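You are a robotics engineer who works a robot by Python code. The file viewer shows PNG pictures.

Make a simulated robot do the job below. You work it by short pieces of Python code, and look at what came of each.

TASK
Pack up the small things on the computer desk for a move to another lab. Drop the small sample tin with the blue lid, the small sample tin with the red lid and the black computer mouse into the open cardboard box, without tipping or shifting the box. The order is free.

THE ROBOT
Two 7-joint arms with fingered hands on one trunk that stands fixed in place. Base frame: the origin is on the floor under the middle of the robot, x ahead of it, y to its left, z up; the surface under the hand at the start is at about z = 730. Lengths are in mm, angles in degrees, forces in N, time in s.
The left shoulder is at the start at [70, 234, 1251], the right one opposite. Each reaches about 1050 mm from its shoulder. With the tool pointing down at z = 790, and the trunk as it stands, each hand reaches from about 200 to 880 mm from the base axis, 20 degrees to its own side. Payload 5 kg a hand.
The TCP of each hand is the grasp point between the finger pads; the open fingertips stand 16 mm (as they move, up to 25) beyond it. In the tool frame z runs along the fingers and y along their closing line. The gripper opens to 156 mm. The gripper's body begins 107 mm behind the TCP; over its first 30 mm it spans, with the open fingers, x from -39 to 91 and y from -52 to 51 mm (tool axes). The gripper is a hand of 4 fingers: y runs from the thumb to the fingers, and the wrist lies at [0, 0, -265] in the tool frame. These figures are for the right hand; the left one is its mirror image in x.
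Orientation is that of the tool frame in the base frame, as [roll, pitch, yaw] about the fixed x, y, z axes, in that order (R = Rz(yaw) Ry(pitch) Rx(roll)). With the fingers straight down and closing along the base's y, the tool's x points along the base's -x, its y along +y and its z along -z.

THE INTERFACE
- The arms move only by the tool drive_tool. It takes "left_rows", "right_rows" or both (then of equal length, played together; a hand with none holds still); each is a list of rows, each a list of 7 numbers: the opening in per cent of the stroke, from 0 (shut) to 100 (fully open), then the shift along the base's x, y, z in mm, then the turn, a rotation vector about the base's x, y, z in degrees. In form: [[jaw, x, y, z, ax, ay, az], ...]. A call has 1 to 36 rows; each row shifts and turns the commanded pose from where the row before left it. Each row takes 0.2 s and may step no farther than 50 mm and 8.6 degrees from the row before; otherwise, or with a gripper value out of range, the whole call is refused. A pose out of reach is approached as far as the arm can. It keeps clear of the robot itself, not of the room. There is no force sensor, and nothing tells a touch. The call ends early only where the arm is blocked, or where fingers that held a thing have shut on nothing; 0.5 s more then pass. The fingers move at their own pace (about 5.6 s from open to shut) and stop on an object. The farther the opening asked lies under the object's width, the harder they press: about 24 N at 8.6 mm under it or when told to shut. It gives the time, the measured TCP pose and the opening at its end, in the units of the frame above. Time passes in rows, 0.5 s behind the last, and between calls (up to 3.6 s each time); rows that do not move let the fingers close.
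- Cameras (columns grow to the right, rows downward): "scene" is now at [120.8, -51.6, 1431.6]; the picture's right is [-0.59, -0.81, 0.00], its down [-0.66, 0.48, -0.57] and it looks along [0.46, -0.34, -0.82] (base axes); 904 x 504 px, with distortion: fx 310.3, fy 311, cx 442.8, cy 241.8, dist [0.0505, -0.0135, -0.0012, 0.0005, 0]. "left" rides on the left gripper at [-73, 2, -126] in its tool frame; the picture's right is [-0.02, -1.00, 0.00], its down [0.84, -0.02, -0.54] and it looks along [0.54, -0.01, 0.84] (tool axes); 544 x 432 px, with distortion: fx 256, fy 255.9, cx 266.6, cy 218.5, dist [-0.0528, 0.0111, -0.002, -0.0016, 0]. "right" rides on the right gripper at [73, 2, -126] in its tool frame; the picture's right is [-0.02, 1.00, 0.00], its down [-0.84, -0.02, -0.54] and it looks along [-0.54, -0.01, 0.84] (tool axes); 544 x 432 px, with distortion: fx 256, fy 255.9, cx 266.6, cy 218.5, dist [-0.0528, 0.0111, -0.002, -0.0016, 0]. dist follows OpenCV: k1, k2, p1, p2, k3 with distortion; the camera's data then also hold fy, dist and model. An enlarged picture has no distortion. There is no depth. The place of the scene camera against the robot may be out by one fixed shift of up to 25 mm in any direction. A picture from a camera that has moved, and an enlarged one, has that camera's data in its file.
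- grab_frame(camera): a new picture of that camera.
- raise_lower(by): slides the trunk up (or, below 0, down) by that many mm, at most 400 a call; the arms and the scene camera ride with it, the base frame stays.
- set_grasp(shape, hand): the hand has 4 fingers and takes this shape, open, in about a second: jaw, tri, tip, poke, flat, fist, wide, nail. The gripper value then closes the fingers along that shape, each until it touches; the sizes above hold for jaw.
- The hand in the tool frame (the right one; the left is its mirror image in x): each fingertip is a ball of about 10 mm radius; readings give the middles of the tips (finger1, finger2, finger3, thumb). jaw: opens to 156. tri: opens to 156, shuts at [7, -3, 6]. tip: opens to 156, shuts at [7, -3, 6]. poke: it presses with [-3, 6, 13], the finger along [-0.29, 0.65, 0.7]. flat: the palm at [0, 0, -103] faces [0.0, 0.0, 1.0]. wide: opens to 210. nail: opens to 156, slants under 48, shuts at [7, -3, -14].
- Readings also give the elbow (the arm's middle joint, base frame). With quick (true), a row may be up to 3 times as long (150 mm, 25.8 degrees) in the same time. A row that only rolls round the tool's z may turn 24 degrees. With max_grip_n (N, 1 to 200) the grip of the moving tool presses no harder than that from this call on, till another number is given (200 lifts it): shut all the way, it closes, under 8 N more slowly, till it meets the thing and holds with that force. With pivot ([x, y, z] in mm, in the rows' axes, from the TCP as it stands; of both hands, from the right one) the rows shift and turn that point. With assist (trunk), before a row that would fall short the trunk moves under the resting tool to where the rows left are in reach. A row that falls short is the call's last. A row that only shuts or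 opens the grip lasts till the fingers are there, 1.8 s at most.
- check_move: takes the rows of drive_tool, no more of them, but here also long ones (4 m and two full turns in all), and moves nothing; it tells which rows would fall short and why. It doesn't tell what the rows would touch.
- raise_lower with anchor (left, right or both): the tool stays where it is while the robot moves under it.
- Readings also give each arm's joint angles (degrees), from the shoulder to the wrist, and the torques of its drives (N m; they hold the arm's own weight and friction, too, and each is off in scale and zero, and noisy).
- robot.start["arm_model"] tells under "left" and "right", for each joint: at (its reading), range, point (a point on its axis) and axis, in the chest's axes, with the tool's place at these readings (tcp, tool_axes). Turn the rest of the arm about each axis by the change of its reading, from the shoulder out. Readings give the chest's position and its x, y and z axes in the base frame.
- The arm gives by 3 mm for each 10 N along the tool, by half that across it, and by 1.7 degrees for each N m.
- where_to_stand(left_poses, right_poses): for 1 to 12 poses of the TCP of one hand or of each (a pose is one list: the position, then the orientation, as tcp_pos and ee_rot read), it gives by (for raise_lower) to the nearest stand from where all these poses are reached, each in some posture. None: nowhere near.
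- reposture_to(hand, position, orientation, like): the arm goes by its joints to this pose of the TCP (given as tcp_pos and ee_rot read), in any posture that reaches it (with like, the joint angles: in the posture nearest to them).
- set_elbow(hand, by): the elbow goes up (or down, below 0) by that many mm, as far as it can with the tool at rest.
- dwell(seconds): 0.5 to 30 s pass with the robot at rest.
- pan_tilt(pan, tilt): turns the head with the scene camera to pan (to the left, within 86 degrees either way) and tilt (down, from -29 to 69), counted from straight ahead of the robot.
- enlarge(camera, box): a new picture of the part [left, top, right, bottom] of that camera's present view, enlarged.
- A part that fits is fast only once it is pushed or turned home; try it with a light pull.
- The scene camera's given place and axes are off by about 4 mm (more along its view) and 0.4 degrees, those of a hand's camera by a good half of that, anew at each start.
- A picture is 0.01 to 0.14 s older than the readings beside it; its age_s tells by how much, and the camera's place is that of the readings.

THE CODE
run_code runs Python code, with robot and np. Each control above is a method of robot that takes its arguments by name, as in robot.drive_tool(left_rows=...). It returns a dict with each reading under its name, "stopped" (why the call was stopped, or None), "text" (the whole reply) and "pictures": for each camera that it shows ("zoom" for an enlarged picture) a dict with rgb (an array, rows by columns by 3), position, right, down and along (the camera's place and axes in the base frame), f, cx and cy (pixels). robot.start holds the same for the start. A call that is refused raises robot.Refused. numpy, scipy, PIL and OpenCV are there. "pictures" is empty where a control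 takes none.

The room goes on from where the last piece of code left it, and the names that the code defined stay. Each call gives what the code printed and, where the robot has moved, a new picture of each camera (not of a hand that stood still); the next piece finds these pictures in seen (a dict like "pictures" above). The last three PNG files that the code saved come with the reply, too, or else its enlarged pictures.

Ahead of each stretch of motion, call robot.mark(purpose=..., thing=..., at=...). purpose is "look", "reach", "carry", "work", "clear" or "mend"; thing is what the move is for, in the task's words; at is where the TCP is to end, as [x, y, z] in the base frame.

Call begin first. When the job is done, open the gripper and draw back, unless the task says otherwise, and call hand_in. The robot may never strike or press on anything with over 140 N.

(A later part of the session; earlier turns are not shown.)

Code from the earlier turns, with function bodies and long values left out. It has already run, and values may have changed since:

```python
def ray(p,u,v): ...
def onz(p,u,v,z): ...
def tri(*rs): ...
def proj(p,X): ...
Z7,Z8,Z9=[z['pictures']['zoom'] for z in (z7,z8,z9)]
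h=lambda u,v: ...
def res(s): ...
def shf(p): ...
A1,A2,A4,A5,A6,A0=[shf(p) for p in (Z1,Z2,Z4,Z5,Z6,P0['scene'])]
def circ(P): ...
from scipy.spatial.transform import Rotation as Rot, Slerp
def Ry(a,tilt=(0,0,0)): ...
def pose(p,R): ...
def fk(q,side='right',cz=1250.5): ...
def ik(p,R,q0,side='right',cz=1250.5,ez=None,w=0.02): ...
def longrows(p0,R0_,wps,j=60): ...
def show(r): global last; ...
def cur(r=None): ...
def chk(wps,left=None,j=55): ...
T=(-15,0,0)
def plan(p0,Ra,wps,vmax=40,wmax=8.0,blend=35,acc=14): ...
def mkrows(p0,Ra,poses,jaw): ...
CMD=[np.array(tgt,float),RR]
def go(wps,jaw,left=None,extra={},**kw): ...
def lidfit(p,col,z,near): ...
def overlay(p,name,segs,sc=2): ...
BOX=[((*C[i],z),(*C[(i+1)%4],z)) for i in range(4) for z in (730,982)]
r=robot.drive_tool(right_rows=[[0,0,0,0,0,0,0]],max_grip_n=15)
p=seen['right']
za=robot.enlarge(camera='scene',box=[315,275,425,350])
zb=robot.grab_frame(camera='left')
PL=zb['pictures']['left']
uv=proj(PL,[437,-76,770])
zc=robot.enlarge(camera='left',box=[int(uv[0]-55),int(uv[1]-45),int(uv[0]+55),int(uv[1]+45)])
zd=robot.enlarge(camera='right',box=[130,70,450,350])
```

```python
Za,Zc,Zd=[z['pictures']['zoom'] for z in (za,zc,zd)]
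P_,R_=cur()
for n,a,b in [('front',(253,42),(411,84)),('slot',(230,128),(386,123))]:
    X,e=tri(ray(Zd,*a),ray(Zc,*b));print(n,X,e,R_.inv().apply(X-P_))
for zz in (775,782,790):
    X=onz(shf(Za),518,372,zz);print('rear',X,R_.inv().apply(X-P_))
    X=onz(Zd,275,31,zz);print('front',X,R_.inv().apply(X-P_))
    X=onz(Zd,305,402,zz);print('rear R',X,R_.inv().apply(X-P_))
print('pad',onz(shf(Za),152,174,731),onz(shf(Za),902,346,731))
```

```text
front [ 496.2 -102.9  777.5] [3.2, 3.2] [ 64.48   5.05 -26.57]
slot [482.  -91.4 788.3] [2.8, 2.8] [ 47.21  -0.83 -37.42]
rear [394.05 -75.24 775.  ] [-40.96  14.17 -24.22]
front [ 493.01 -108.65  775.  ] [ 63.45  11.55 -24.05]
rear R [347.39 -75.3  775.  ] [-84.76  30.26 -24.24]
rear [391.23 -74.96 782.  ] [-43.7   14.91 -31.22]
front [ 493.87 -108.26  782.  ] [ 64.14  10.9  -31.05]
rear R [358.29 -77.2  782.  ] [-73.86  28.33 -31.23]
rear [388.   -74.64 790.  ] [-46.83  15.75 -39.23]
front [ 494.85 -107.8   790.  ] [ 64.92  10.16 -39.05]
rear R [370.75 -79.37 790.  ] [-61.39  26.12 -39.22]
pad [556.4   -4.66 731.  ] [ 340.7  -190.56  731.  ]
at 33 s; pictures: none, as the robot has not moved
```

```python
r=chk([([437,-76.5,850],Ry(160)),([440,-250,1060],Ry(160)),([435,-530,1050],Ry(160)),([432,-535,754],Ry(160)),([435,-530,1050],Ry(160)),([400,-240,1050],Ry(230,T)),([372,-237,950],Ry(270,T)),([372,-289,755],Ry(270,T)),([372,-220,1050],Ry(250,T)),([510,-460,1050],Ry(180)),([510,-460,765],Ry(180))],j=0)
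assert r.get('right hand would fall short') is None
robot.mark(purpose='carry',thing='black computer mouse',at=[432,-535,755])
r=go([([437,-80,850],Ry(160)),([445,-240,1055],Ry(160)),([436,-528,1045],Ry(160))],0,vmax=30,acc=5,blend=45)
```

```text
L: None | R: None
28 rows
stopped None
t 39.2
right_tcp_pos [435.6, -527.7, 1043.8]
right_ee_rot [179.9, -0.1, -20.1]
right_grip_width 3.9
right_fingertips [[21.2, 7.1, 3.3], [-22.3, 7.2, 4.0], [-22.1, -6.4, 3.0], [21.8, -6.9, 5.4]]
right_joint angles [74.3, 104.7, -69.7, 106.4, -84.9, 93.7, -67.4]
right_elbow [14.2, -580.1, 1279.8]
left_tcp_pos [484.1, 398.5, 1206.3]
chest position [0.0, 0.7, 1250.9]
err [-0.4  0.3 -1.2] [-0.13 -0.06 -0.1 ]
at 39 s; pictures: scene, right
```

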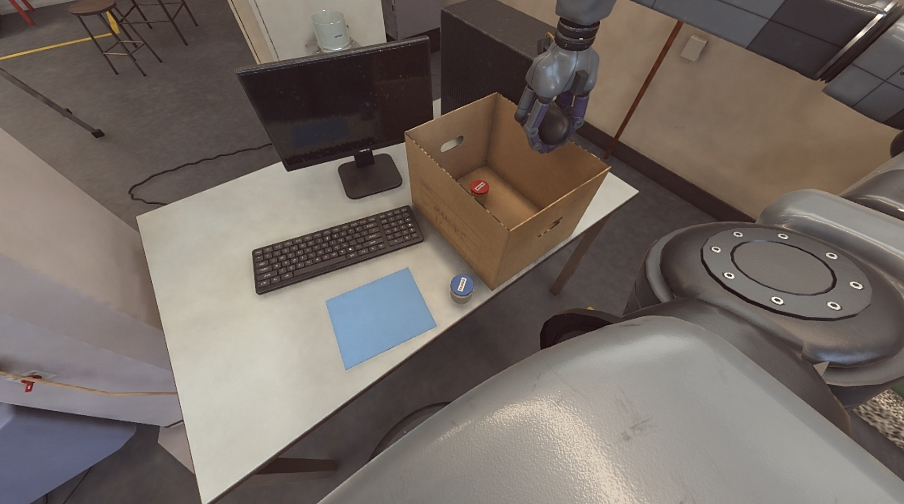

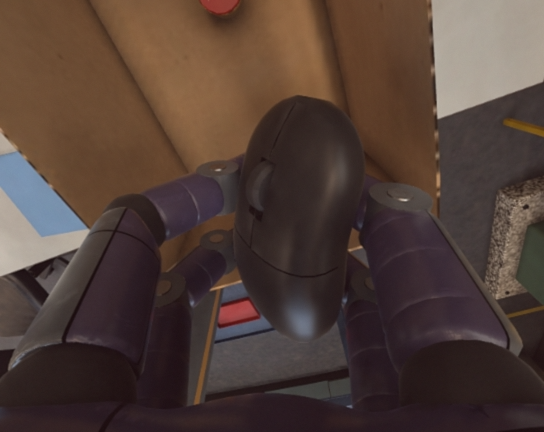

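```python
robot.mark(purpose='carry',thing='black computer mouse',at=[434,-532,755])
r=go([([434,-532,755],Ry(160))],0,vmax=30,acc=6)
```

```text
15 rows
stopped None
t 42.5
right_tcp_pos [433.1, -532.5, 754.9]
right_ee_rot [179.9, -0.1, -20.1]
right_grip_width 3.9
right_fingertips [[21.2, 7.1, 3.3], [-22.3, 7.2, 4.0], [-22.1, -6.4, 3.0], [21.8, -6.9, 5.4]]
right_joint angles [57.9, 93.6, -90.1, 96.3, -91.9, 57.8, -66.6]
right_elbow [74.9, -586.3, 1244.5]
left_tcp_pos [484.2, 398.6, 1206.3]
chest position [0.1, 0.7, 1251.0]
err [-0.9 -0.5 -0.1] [-0.13 -0.06 -0.1 ]
at 43 s; pictures: scene, right
```

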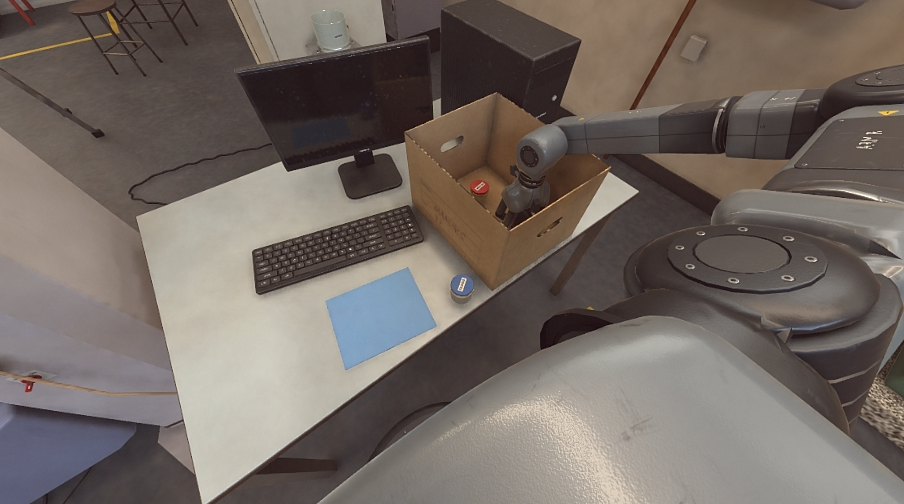

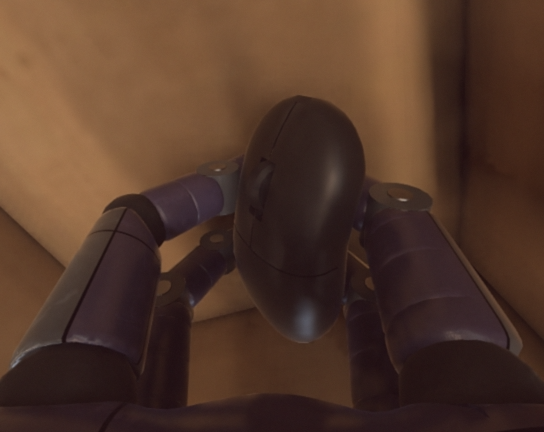

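```python
robot.mark(purpose='clear',thing='black computer mouse',at=[434,-532,1030])
r=robot.drive_tool(right_rows=[[58,0,0,0,0,0,0]]*6);show(r)
```

```text
stopped None
t 45.1
right_tcp_pos [433.2, -532.5, 754.8]
right_ee_rot [179.9, -0.1, -20.1]
right_grip_width 91.0
right_fingertips [[22.0, 55.0, 5.7], [-21.9, 53.8, 6.2], [-21.6, -54.0, 6.1], [21.6, -55.1, 5.9]]
right_joint angles [57.8, 93.6, -90.1, 96.3, -91.9, 57.7, -66.6]
right_elbow [74.9, -586.3, 1244.5]
left_tcp_pos [484.1, 398.7, 1206.3]
chest position [-0.1, 0.8, 1251.0]
at 45 s; pictures: scene, right
```

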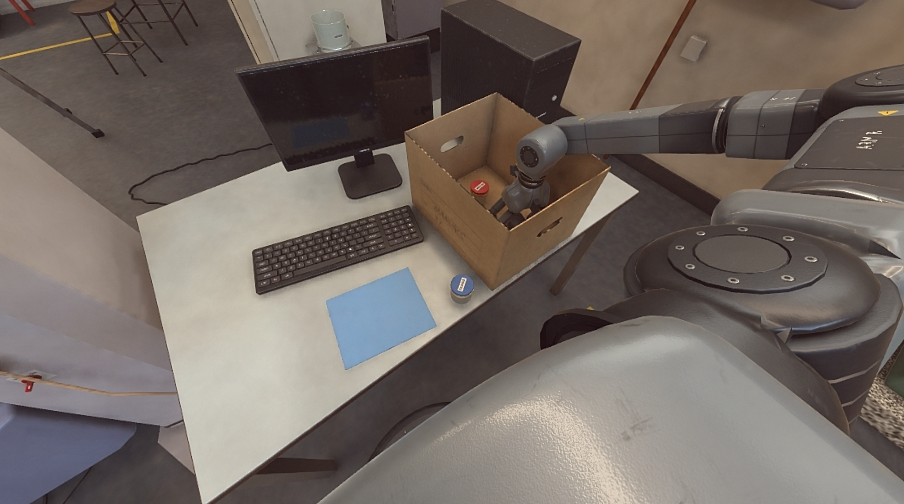

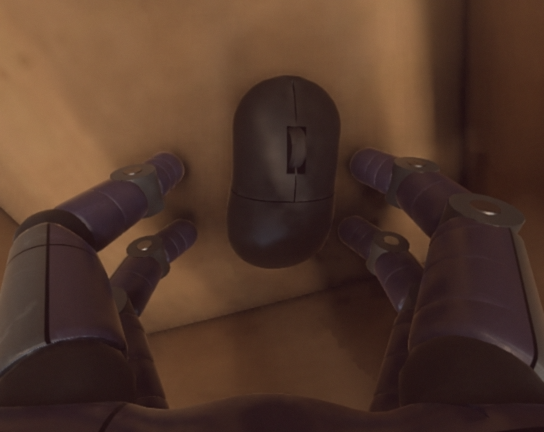

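```python
p=seen['right']
print('mouse in box',[onz(p,*uv,749).round(0) for uv in [(288,75),(278,268),(227,222),(335,222),(234,120),(341,120)]])
T=(-11,0,0)
wps=[([432,-538,768],Ry(160)),([434,-535,1050],Ry(160)),([400,-235,1052],Ry(220,(-5,0,0))),([372.5,-248,950],Ry(246,T)),([372.5,-271,850],Ry(266,T))]
ps=plan(CMD[0],CMD[1],wps,vmax=40,acc=10,blend=30)
ps=[(np.array([432.5,-536,760.]),Ry(160))]+[(pp+np.array([0,-2.5,0])*(i==0),R) for i,(pp,R) in enumerate(ps[1:])]
for pp,R in ps: print(pp.round(0),end=' ')
rr=mkrows(CMD[0],CMD[1],ps,58)
k=next(i for i,p in enumerate(ps) if p[0][2]>990)+1
for x in rr[k:]: x[0]=50
c=robot.check_move(right_rows=rr);print(c.get('right hand would fall short'));assert c.get('right hand would fall short') is None
r=robot.drive_tool(right_rows=rr[:k]);show(r);assert r['stopped'] is None
robot.mark(purpose='reach',thing='small sample tin with the blue lid',at=[372.5,-288,760])
r=robot.drive_tool(right_rows=rr[k:]);show(r);assert r['stopped'] is None
CMD[0],CMD[1]=ps[-1]
```

```text
mouse in box [array([ 492., -566.,  749.]), array([ 382., -520.,  749.]), array([ 430., -504.,  749.]), array([ 405., -567.,  749.]), array([ 483., -534.,  749.]), array([ 464., -584.,  749.])]
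[ 432. -536.  760.] [ 433. -538.  778.] [ 432. -537.  803.] [ 433. -537.  839.] [ 433. -537.  878.] [ 433. -536.  917.] [ 433. -536.  956.] [ 434. -535.  995.] [ 433. -530. 1029.] [ 431. -509. 1047.] [ 427. -473. 1050.] [ 423. -434. 1051.] [ 418. -396. 1051.] [ 414. -357. 1051.] [ 409. -318. 1051.] [ 405. -280. 1051.] [ 400. -250. 1045.] [ 393. -240. 1025.] [ 385. -242.  997.] [ 378. -246.  966.] [ 374. -252.  933.] [ 373. -260.  898.] [ 372. -266.  873.] [ 372. -269.  857.] [ 372. -271.  850.] None
stopped None
t 47.3
right_tcp_pos [432.5, -535.2, 993.9]
right_ee_rot [180.0, -0.1, -20.0]
right_grip_width 91.0
right_fingertips [[22.0, 55.0, 5.7], [-21.9, 53.8, 6.2], [-22.3, -54.8, 6.2], [21.6, -55.1, 5.9]]
right_joint angles [73.9, 105.5, -76.0, 106.5, -86.3, 87.3, -68.6]
right_elbow [10.5, -580.6, 1276.0]
left_tcp_pos [484.2, 398.4, 1206.5]
chest position [0.1, 0.5, 1251.3]
stopped None
t 51.1
right_tcp_pos [370.9, -271.9, 848.2]
right_ee_rot [179.0, 10.9, 86.0]
right_grip_width 77.8
right_fingertips [[22.6, 48.1, 5.7], [-22.8, 48.8, 5.6], [-22.4, -48.3, 6.7], [22.6, -48.9, 6.1]]
right_joint angles [60.7, 79.6, -81.1, 131.7, -114.0, 87.5, -121.9]
right_elbow [156.6, -574.9, 1208.2]
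left_tcp_pos [484.1, 398.7, 1206.3]
chest position [0.0, 0.9, 1251.3]
at 51 s; pictures: scene, right
```

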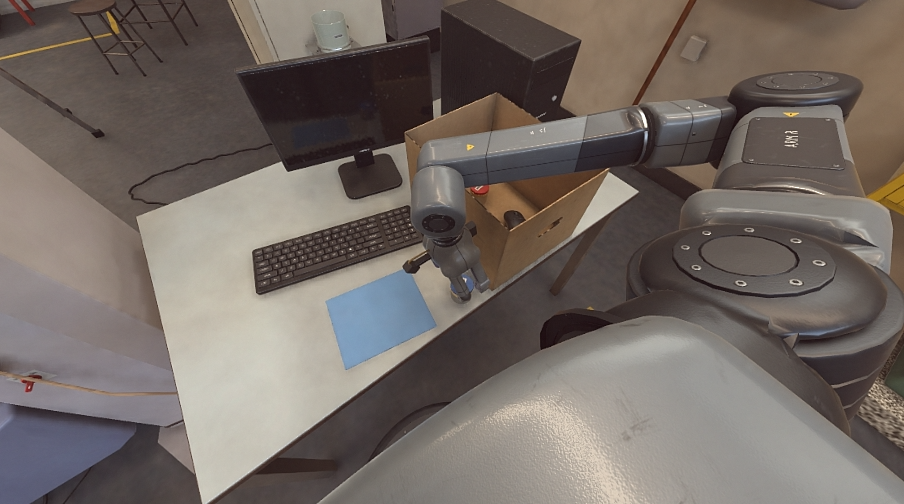

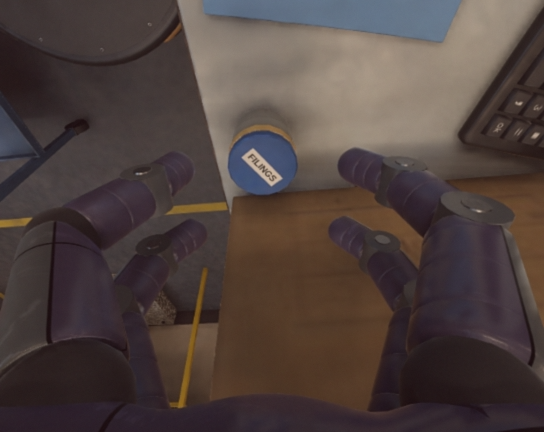

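```python
p=seen['right']
print(onz(p,262,166,782),onz(p,233,197,729),onz(p,500,177,729))
q=np.array(last['right_joint angles'])
rim=np.array([np.array(a)*(1-t)+np.array(b)*t for a,b in BOX if a[2]>900 for t in np.linspace(0,1,80)])
def clear(q):
    P,R,pts=fk(q)
    # forearm axis from joint 5's point toward the wrist
    q2=q.copy();q2[4]+=180;end=(pts[5]+fk(q2)[2][5])/2
    f=lambda a,b:min(np.linalg.norm(rim-(a*(1-t)+b*t),axis=1).min() for t in np.linspace(0,1,50))
    return dict(fore=f(pts[4],end),elb=f(pts[3],pts[4]),hand=f(pts[5],P))
for ez in (1200,1170,1140):
    q1,e,pts=ik(np.array([372.5,-288,758]),Ry(266,T),q,ez=ez,w=0.002);print(q1.round(0),clear(q1))
```

```text
[ 368.8  -285.59  782.  ] [ 328.49 -356.21  729.  ] [ 634.52 -359.59  729.  ]
[  67.   76. -100.  124. -121.   76. -121.] {'fore': np.float64(76.39684574943007), 'elb': np.float64(166.21812426931845), 'hand': np.float64(111.48854147097933)}
[  40.   76.  -71.  124. -124.   81. -124.] {'fore': np.float64(71.10763255499306), 'elb': np.float64(154.89860381518196), 'hand': np.float64(111.49050062546956)}
[  18.   73.  -47.  125. -128.   85. -127.] {'fore': np.float64(65.67141628194824), 'elb': np.float64(148.03134150437288), 'hand': np.float64(111.49261693123107)}
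at 51 s; pictures: none, as the robot has not moved
```

```python
robot.mark(purpose='reach',thing='small sample tin with the blue lid',at=[370.5,-286,760])
r=go([([370.5,-286,760],Ry(266,T))],50,vmax=25,acc=8)
assert r['stopped'] is None
r=robot.drive_tool(right_rows=[[0,0,0,0,0,0,0]],max_grip_n=18);show(r)
```

```text
7 rows
stopped None
t 52.9
right_tcp_pos [370.8, -285.7, 758.7]
right_ee_rot [179.0, 11.0, 85.9]
right_grip_width 77.8
right_fingertips [[22.6, 48.1, 5.7], [-22.8, 48.8, 5.6], [-22.4, -48.3, 6.7], [22.6, -48.9, 6.1]]
right_joint angles [56.6, 76.4, -88.9, 124.7, -122.3, 78.1, -121.1]
right_elbow [166.7, -565.8, 1190.9]
left_tcp_pos [484.1, 398.8, 1206.3]
chest position [0.0, -0.1, 1252.3]
err [ 0.3  0.3 -1.3] [-0.04 -0.22  0.02]
stopped None
t 55.1
right_tcp_pos [370.7, -285.6, 758.8]
right_ee_rot [179.0, 10.9, 85.9]
right_grip_width 34.0
right_fingertips [[22.4, 24.8, 5.3], [-22.5, 24.7, 4.1], [-22.0, -25.7, 5.4], [23.6, -23.9, 5.4]]
right_joint angles [56.6, 76.4, -88.9, 124.7, -122.3, 78.0, -121.2]
right_elbow [165.6, -568.8, 1188.1]
left_tcp_pos [484.1, 398.7, 1206.3]
chest position [0.0, -0.2, 1252.3]
at 55 s; pictures: scene, right
```

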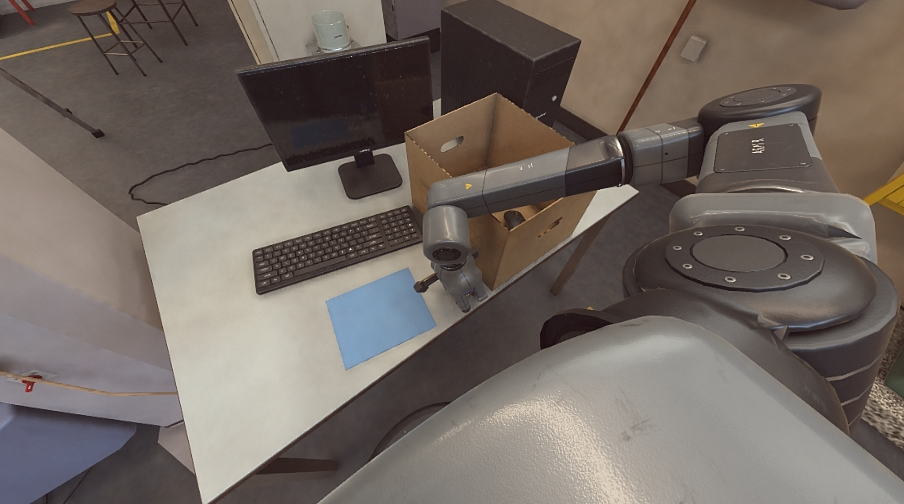

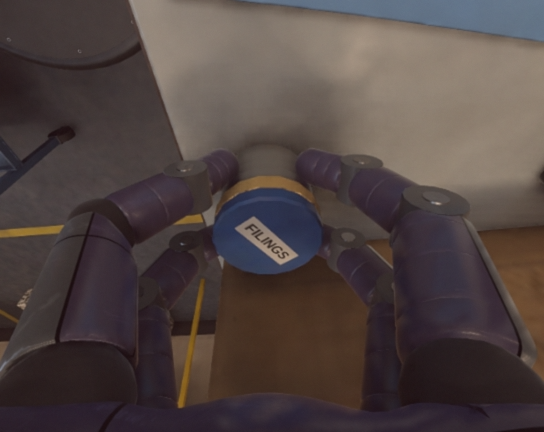

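```python
Rg=CMD[1];Rz=lambda a:Rot.from_euler('z',a,degrees=True)*Rg
robot.mark(purpose='carry',thing='small sample tin with the blue lid',at=[512,-466,764])
r=go([([374,-272,840],Rg),([405,-245,1065],Rz(-35)),([512,-466,1050],Rz(-88)),([512,-466,960],Rz(-96))],0,vmax=36,acc=9,blend=28)
```

```text
22 rows
stopped None
t 60.0
right_tcp_pos [510.8, -465.9, 959.2]
right_ee_rot [179.1, 11.2, -10.1]
right_grip_width 33.6
right_fingertips [[22.4, 24.8, 5.3], [-22.5, 24.7, 4.1], [-22.2, -25.4, 4.5], [23.6, -23.9, 5.4]]
right_joint angles [67.6, 81.1, -69.6, 91.4, -90.5, 99.2, -70.1]
right_elbow [149.5, -576.4, 1229.4]
left_tcp_pos [484.1, 398.7, 1206.3]
chest position [-0.8, -0.3, 1252.5]
err [-1.2  0.1 -0.8] [-0.08  0.24 -0.  ]
at 60 s; pictures: scene, right
```

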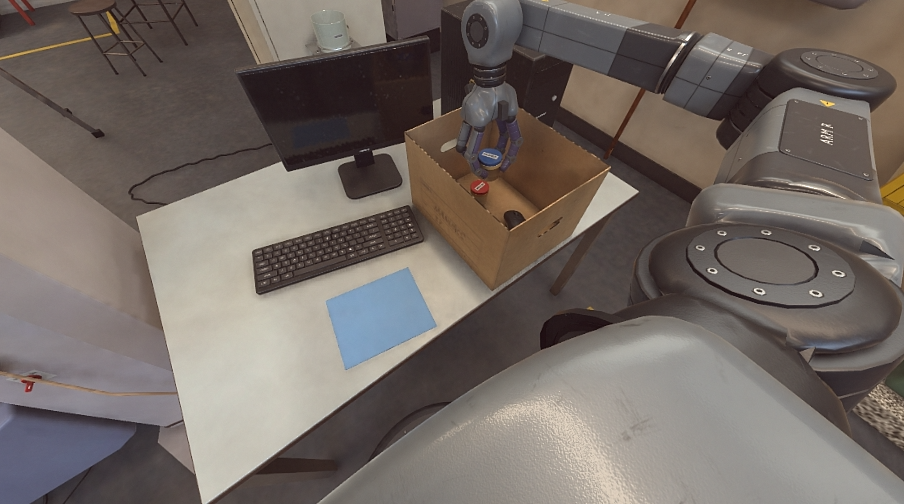

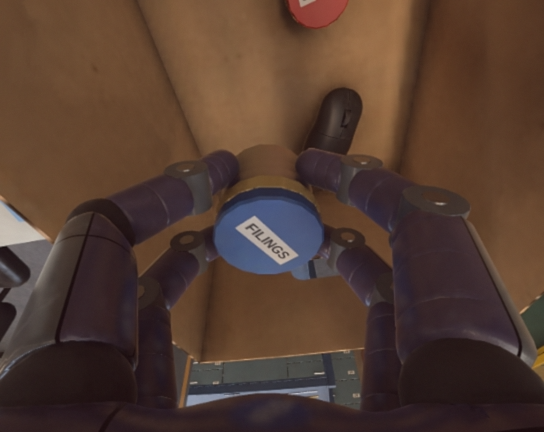

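```python
p=seen['right']
E=[onz(p,*uv,750) for uv in [(343,87),(324,103),(316,128),(308,148),(362,105)]];print(np.round(E))
assert max(e[1] for e in E[:3])<-512
robot.mark(purpose='carry',thing='small sample tin with the blue lid',at=[514,-465,764.5])
r=go([([514,-465,764.5],Rz(-96))],0,vmax=30,acc=6)
```

```text
[[ 492. -558.  750.]
 [ 478. -535.  750.]
 [ 448. -523.  750.]
 [ 421. -510.  750.]
 [ 466. -581.  750.]]
12 rows
stopped None
t 62.9
right_tcp_pos [513.4, -464.8, 765.7]
right_ee_rot [179.2, 10.8, -10.1]
right_grip_width 33.2
right_fingertips [[22.4, 24.8, 5.3], [-22.5, 24.7, 4.1], [-22.2, -25.4, 4.5], [23.6, -23.9, 5.4]]
right_joint angles [58.4, 73.8, -81.3, 81.8, -93.0, 77.9, -72.5]
right_elbow [183.9, -565.1, 1189.0]
left_tcp_pos [484.1, 398.7, 1206.3]
chest position [-0.8, -0.4, 1252.3]
err [-0.6  0.2  1.2] [-0.05 -0.17 -0.02]
at 63 s; pictures: scene, right
```

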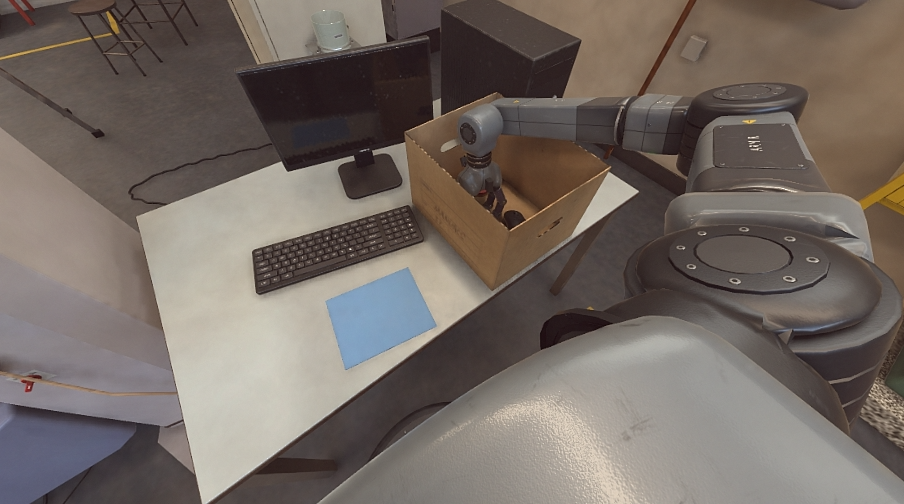

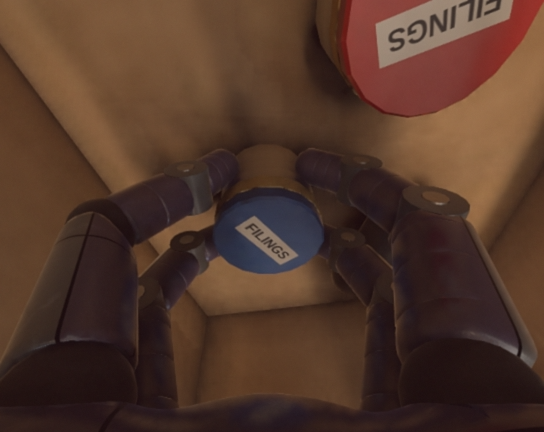

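```python
robot.mark(purpose='clear',thing='small sample tin with the blue lid',at=[535,-480,1130])
r=robot.drive_tool(right_rows=[[42,0,0,0,0,0,0]]);assert r['right_grip_width']>60
ps=plan(CMD[0],CMD[1],[([514,-465,860],Rz(-96)),([535,-480,1130],Ry(170))],vmax=38,acc=9,blend=25)
rr=mkrows(CMD[0],CMD[1],ps,42)
for x,(pp,_) in zip(rr,ps):
    if pp[2]>1040:x[0]=100
r=robot.drive_tool(right_rows=rr);show(r);CMD[0],CMD[1]=ps[-1]
zf=robot.enlarge(camera='scene',box=[380,70,660,320])
zg=robot.enlarge(camera='right',box=[150,0,400,220])
```

```text
stopped None
t 67.2
right_tcp_pos [534.5, -479.9, 1130.3]
right_ee_rot [-179.9, 0.1, -9.9]
right_grip_width 156.1
right_fingertips [[22.3, 87.5, 6.3], [-22.6, 86.7, 6.7], [-21.3, -87.8, 7.1], [22.7, -87.8, 6.0]]
right_joint angles [78.1, 82.3, -59.0, 92.1, -90.9, 109.4, -71.0]
right_elbow [147.4, -578.8, 1256.6]
left_tcp_pos [484.2, 398.8, 1206.1]
chest position [-0.2, 0.4, 1254.3]
at 67 s; pictures: scene, right, 096_zoom.png, 097_zoom.png
```

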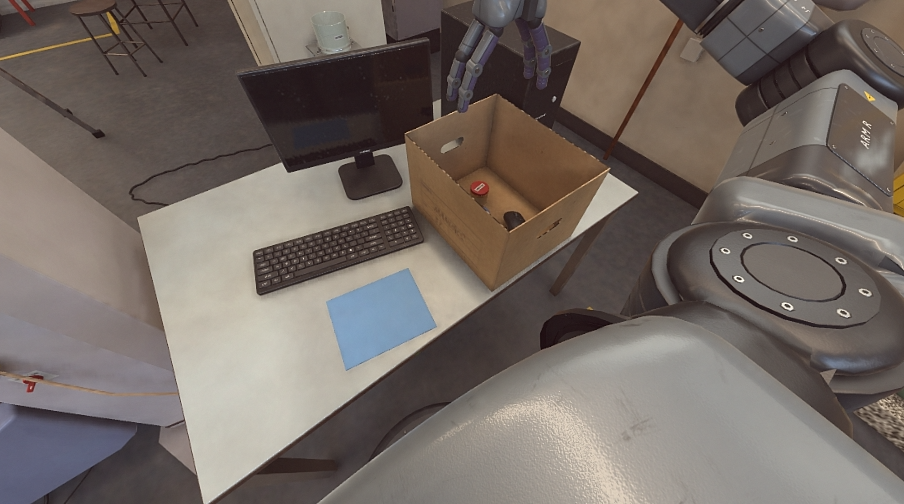

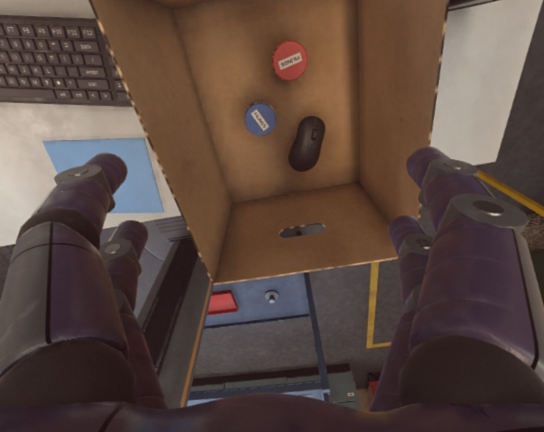

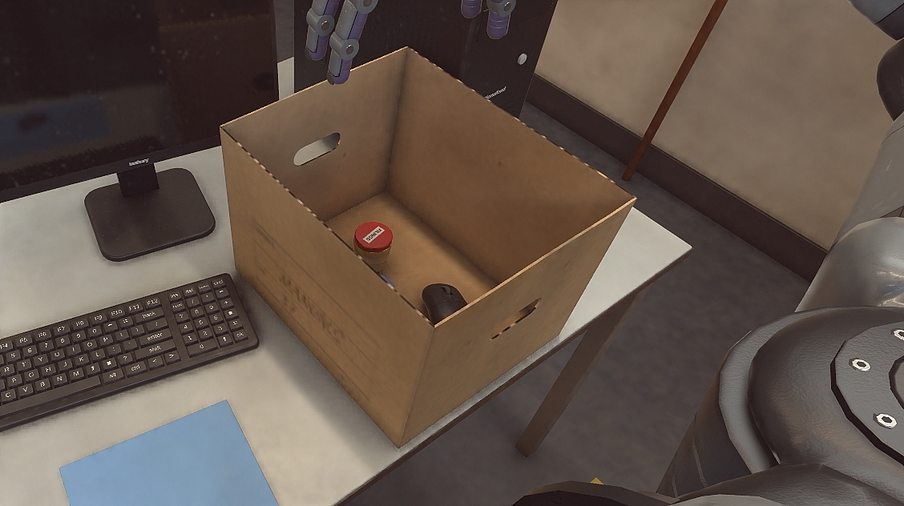

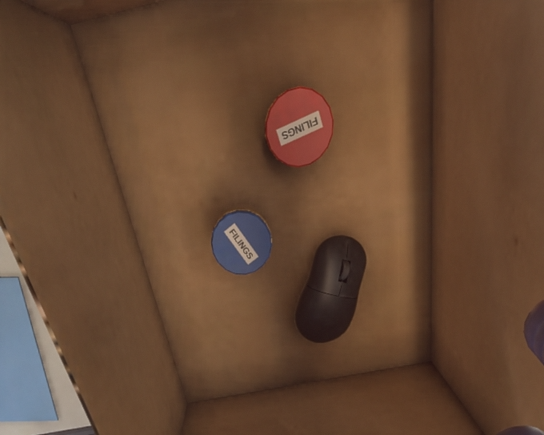

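```python
F=shf(zf['pictures']['zoom'])
for a,b,zz in [((220,123),(220,126),982),((408,44),(408,47),982),((637,195),(635,198),982),((436,324),(435,327),982),((398,446),(398,447),729)]:
    print(onz(F,*b,zz)-onz(A2,*a,zz))
```

```text
[0.03 1.06 0.  ]
[-0.44  0.48  0.  ]
[0.39 1.05 0.  ]
[-0.04  0.94  0.  ]
[ 0.29 -0.41  0.  ]
at 67 s; pictures: none, as the robot has not moved
```

Request:
hand_in()

```text
Handed in.
```

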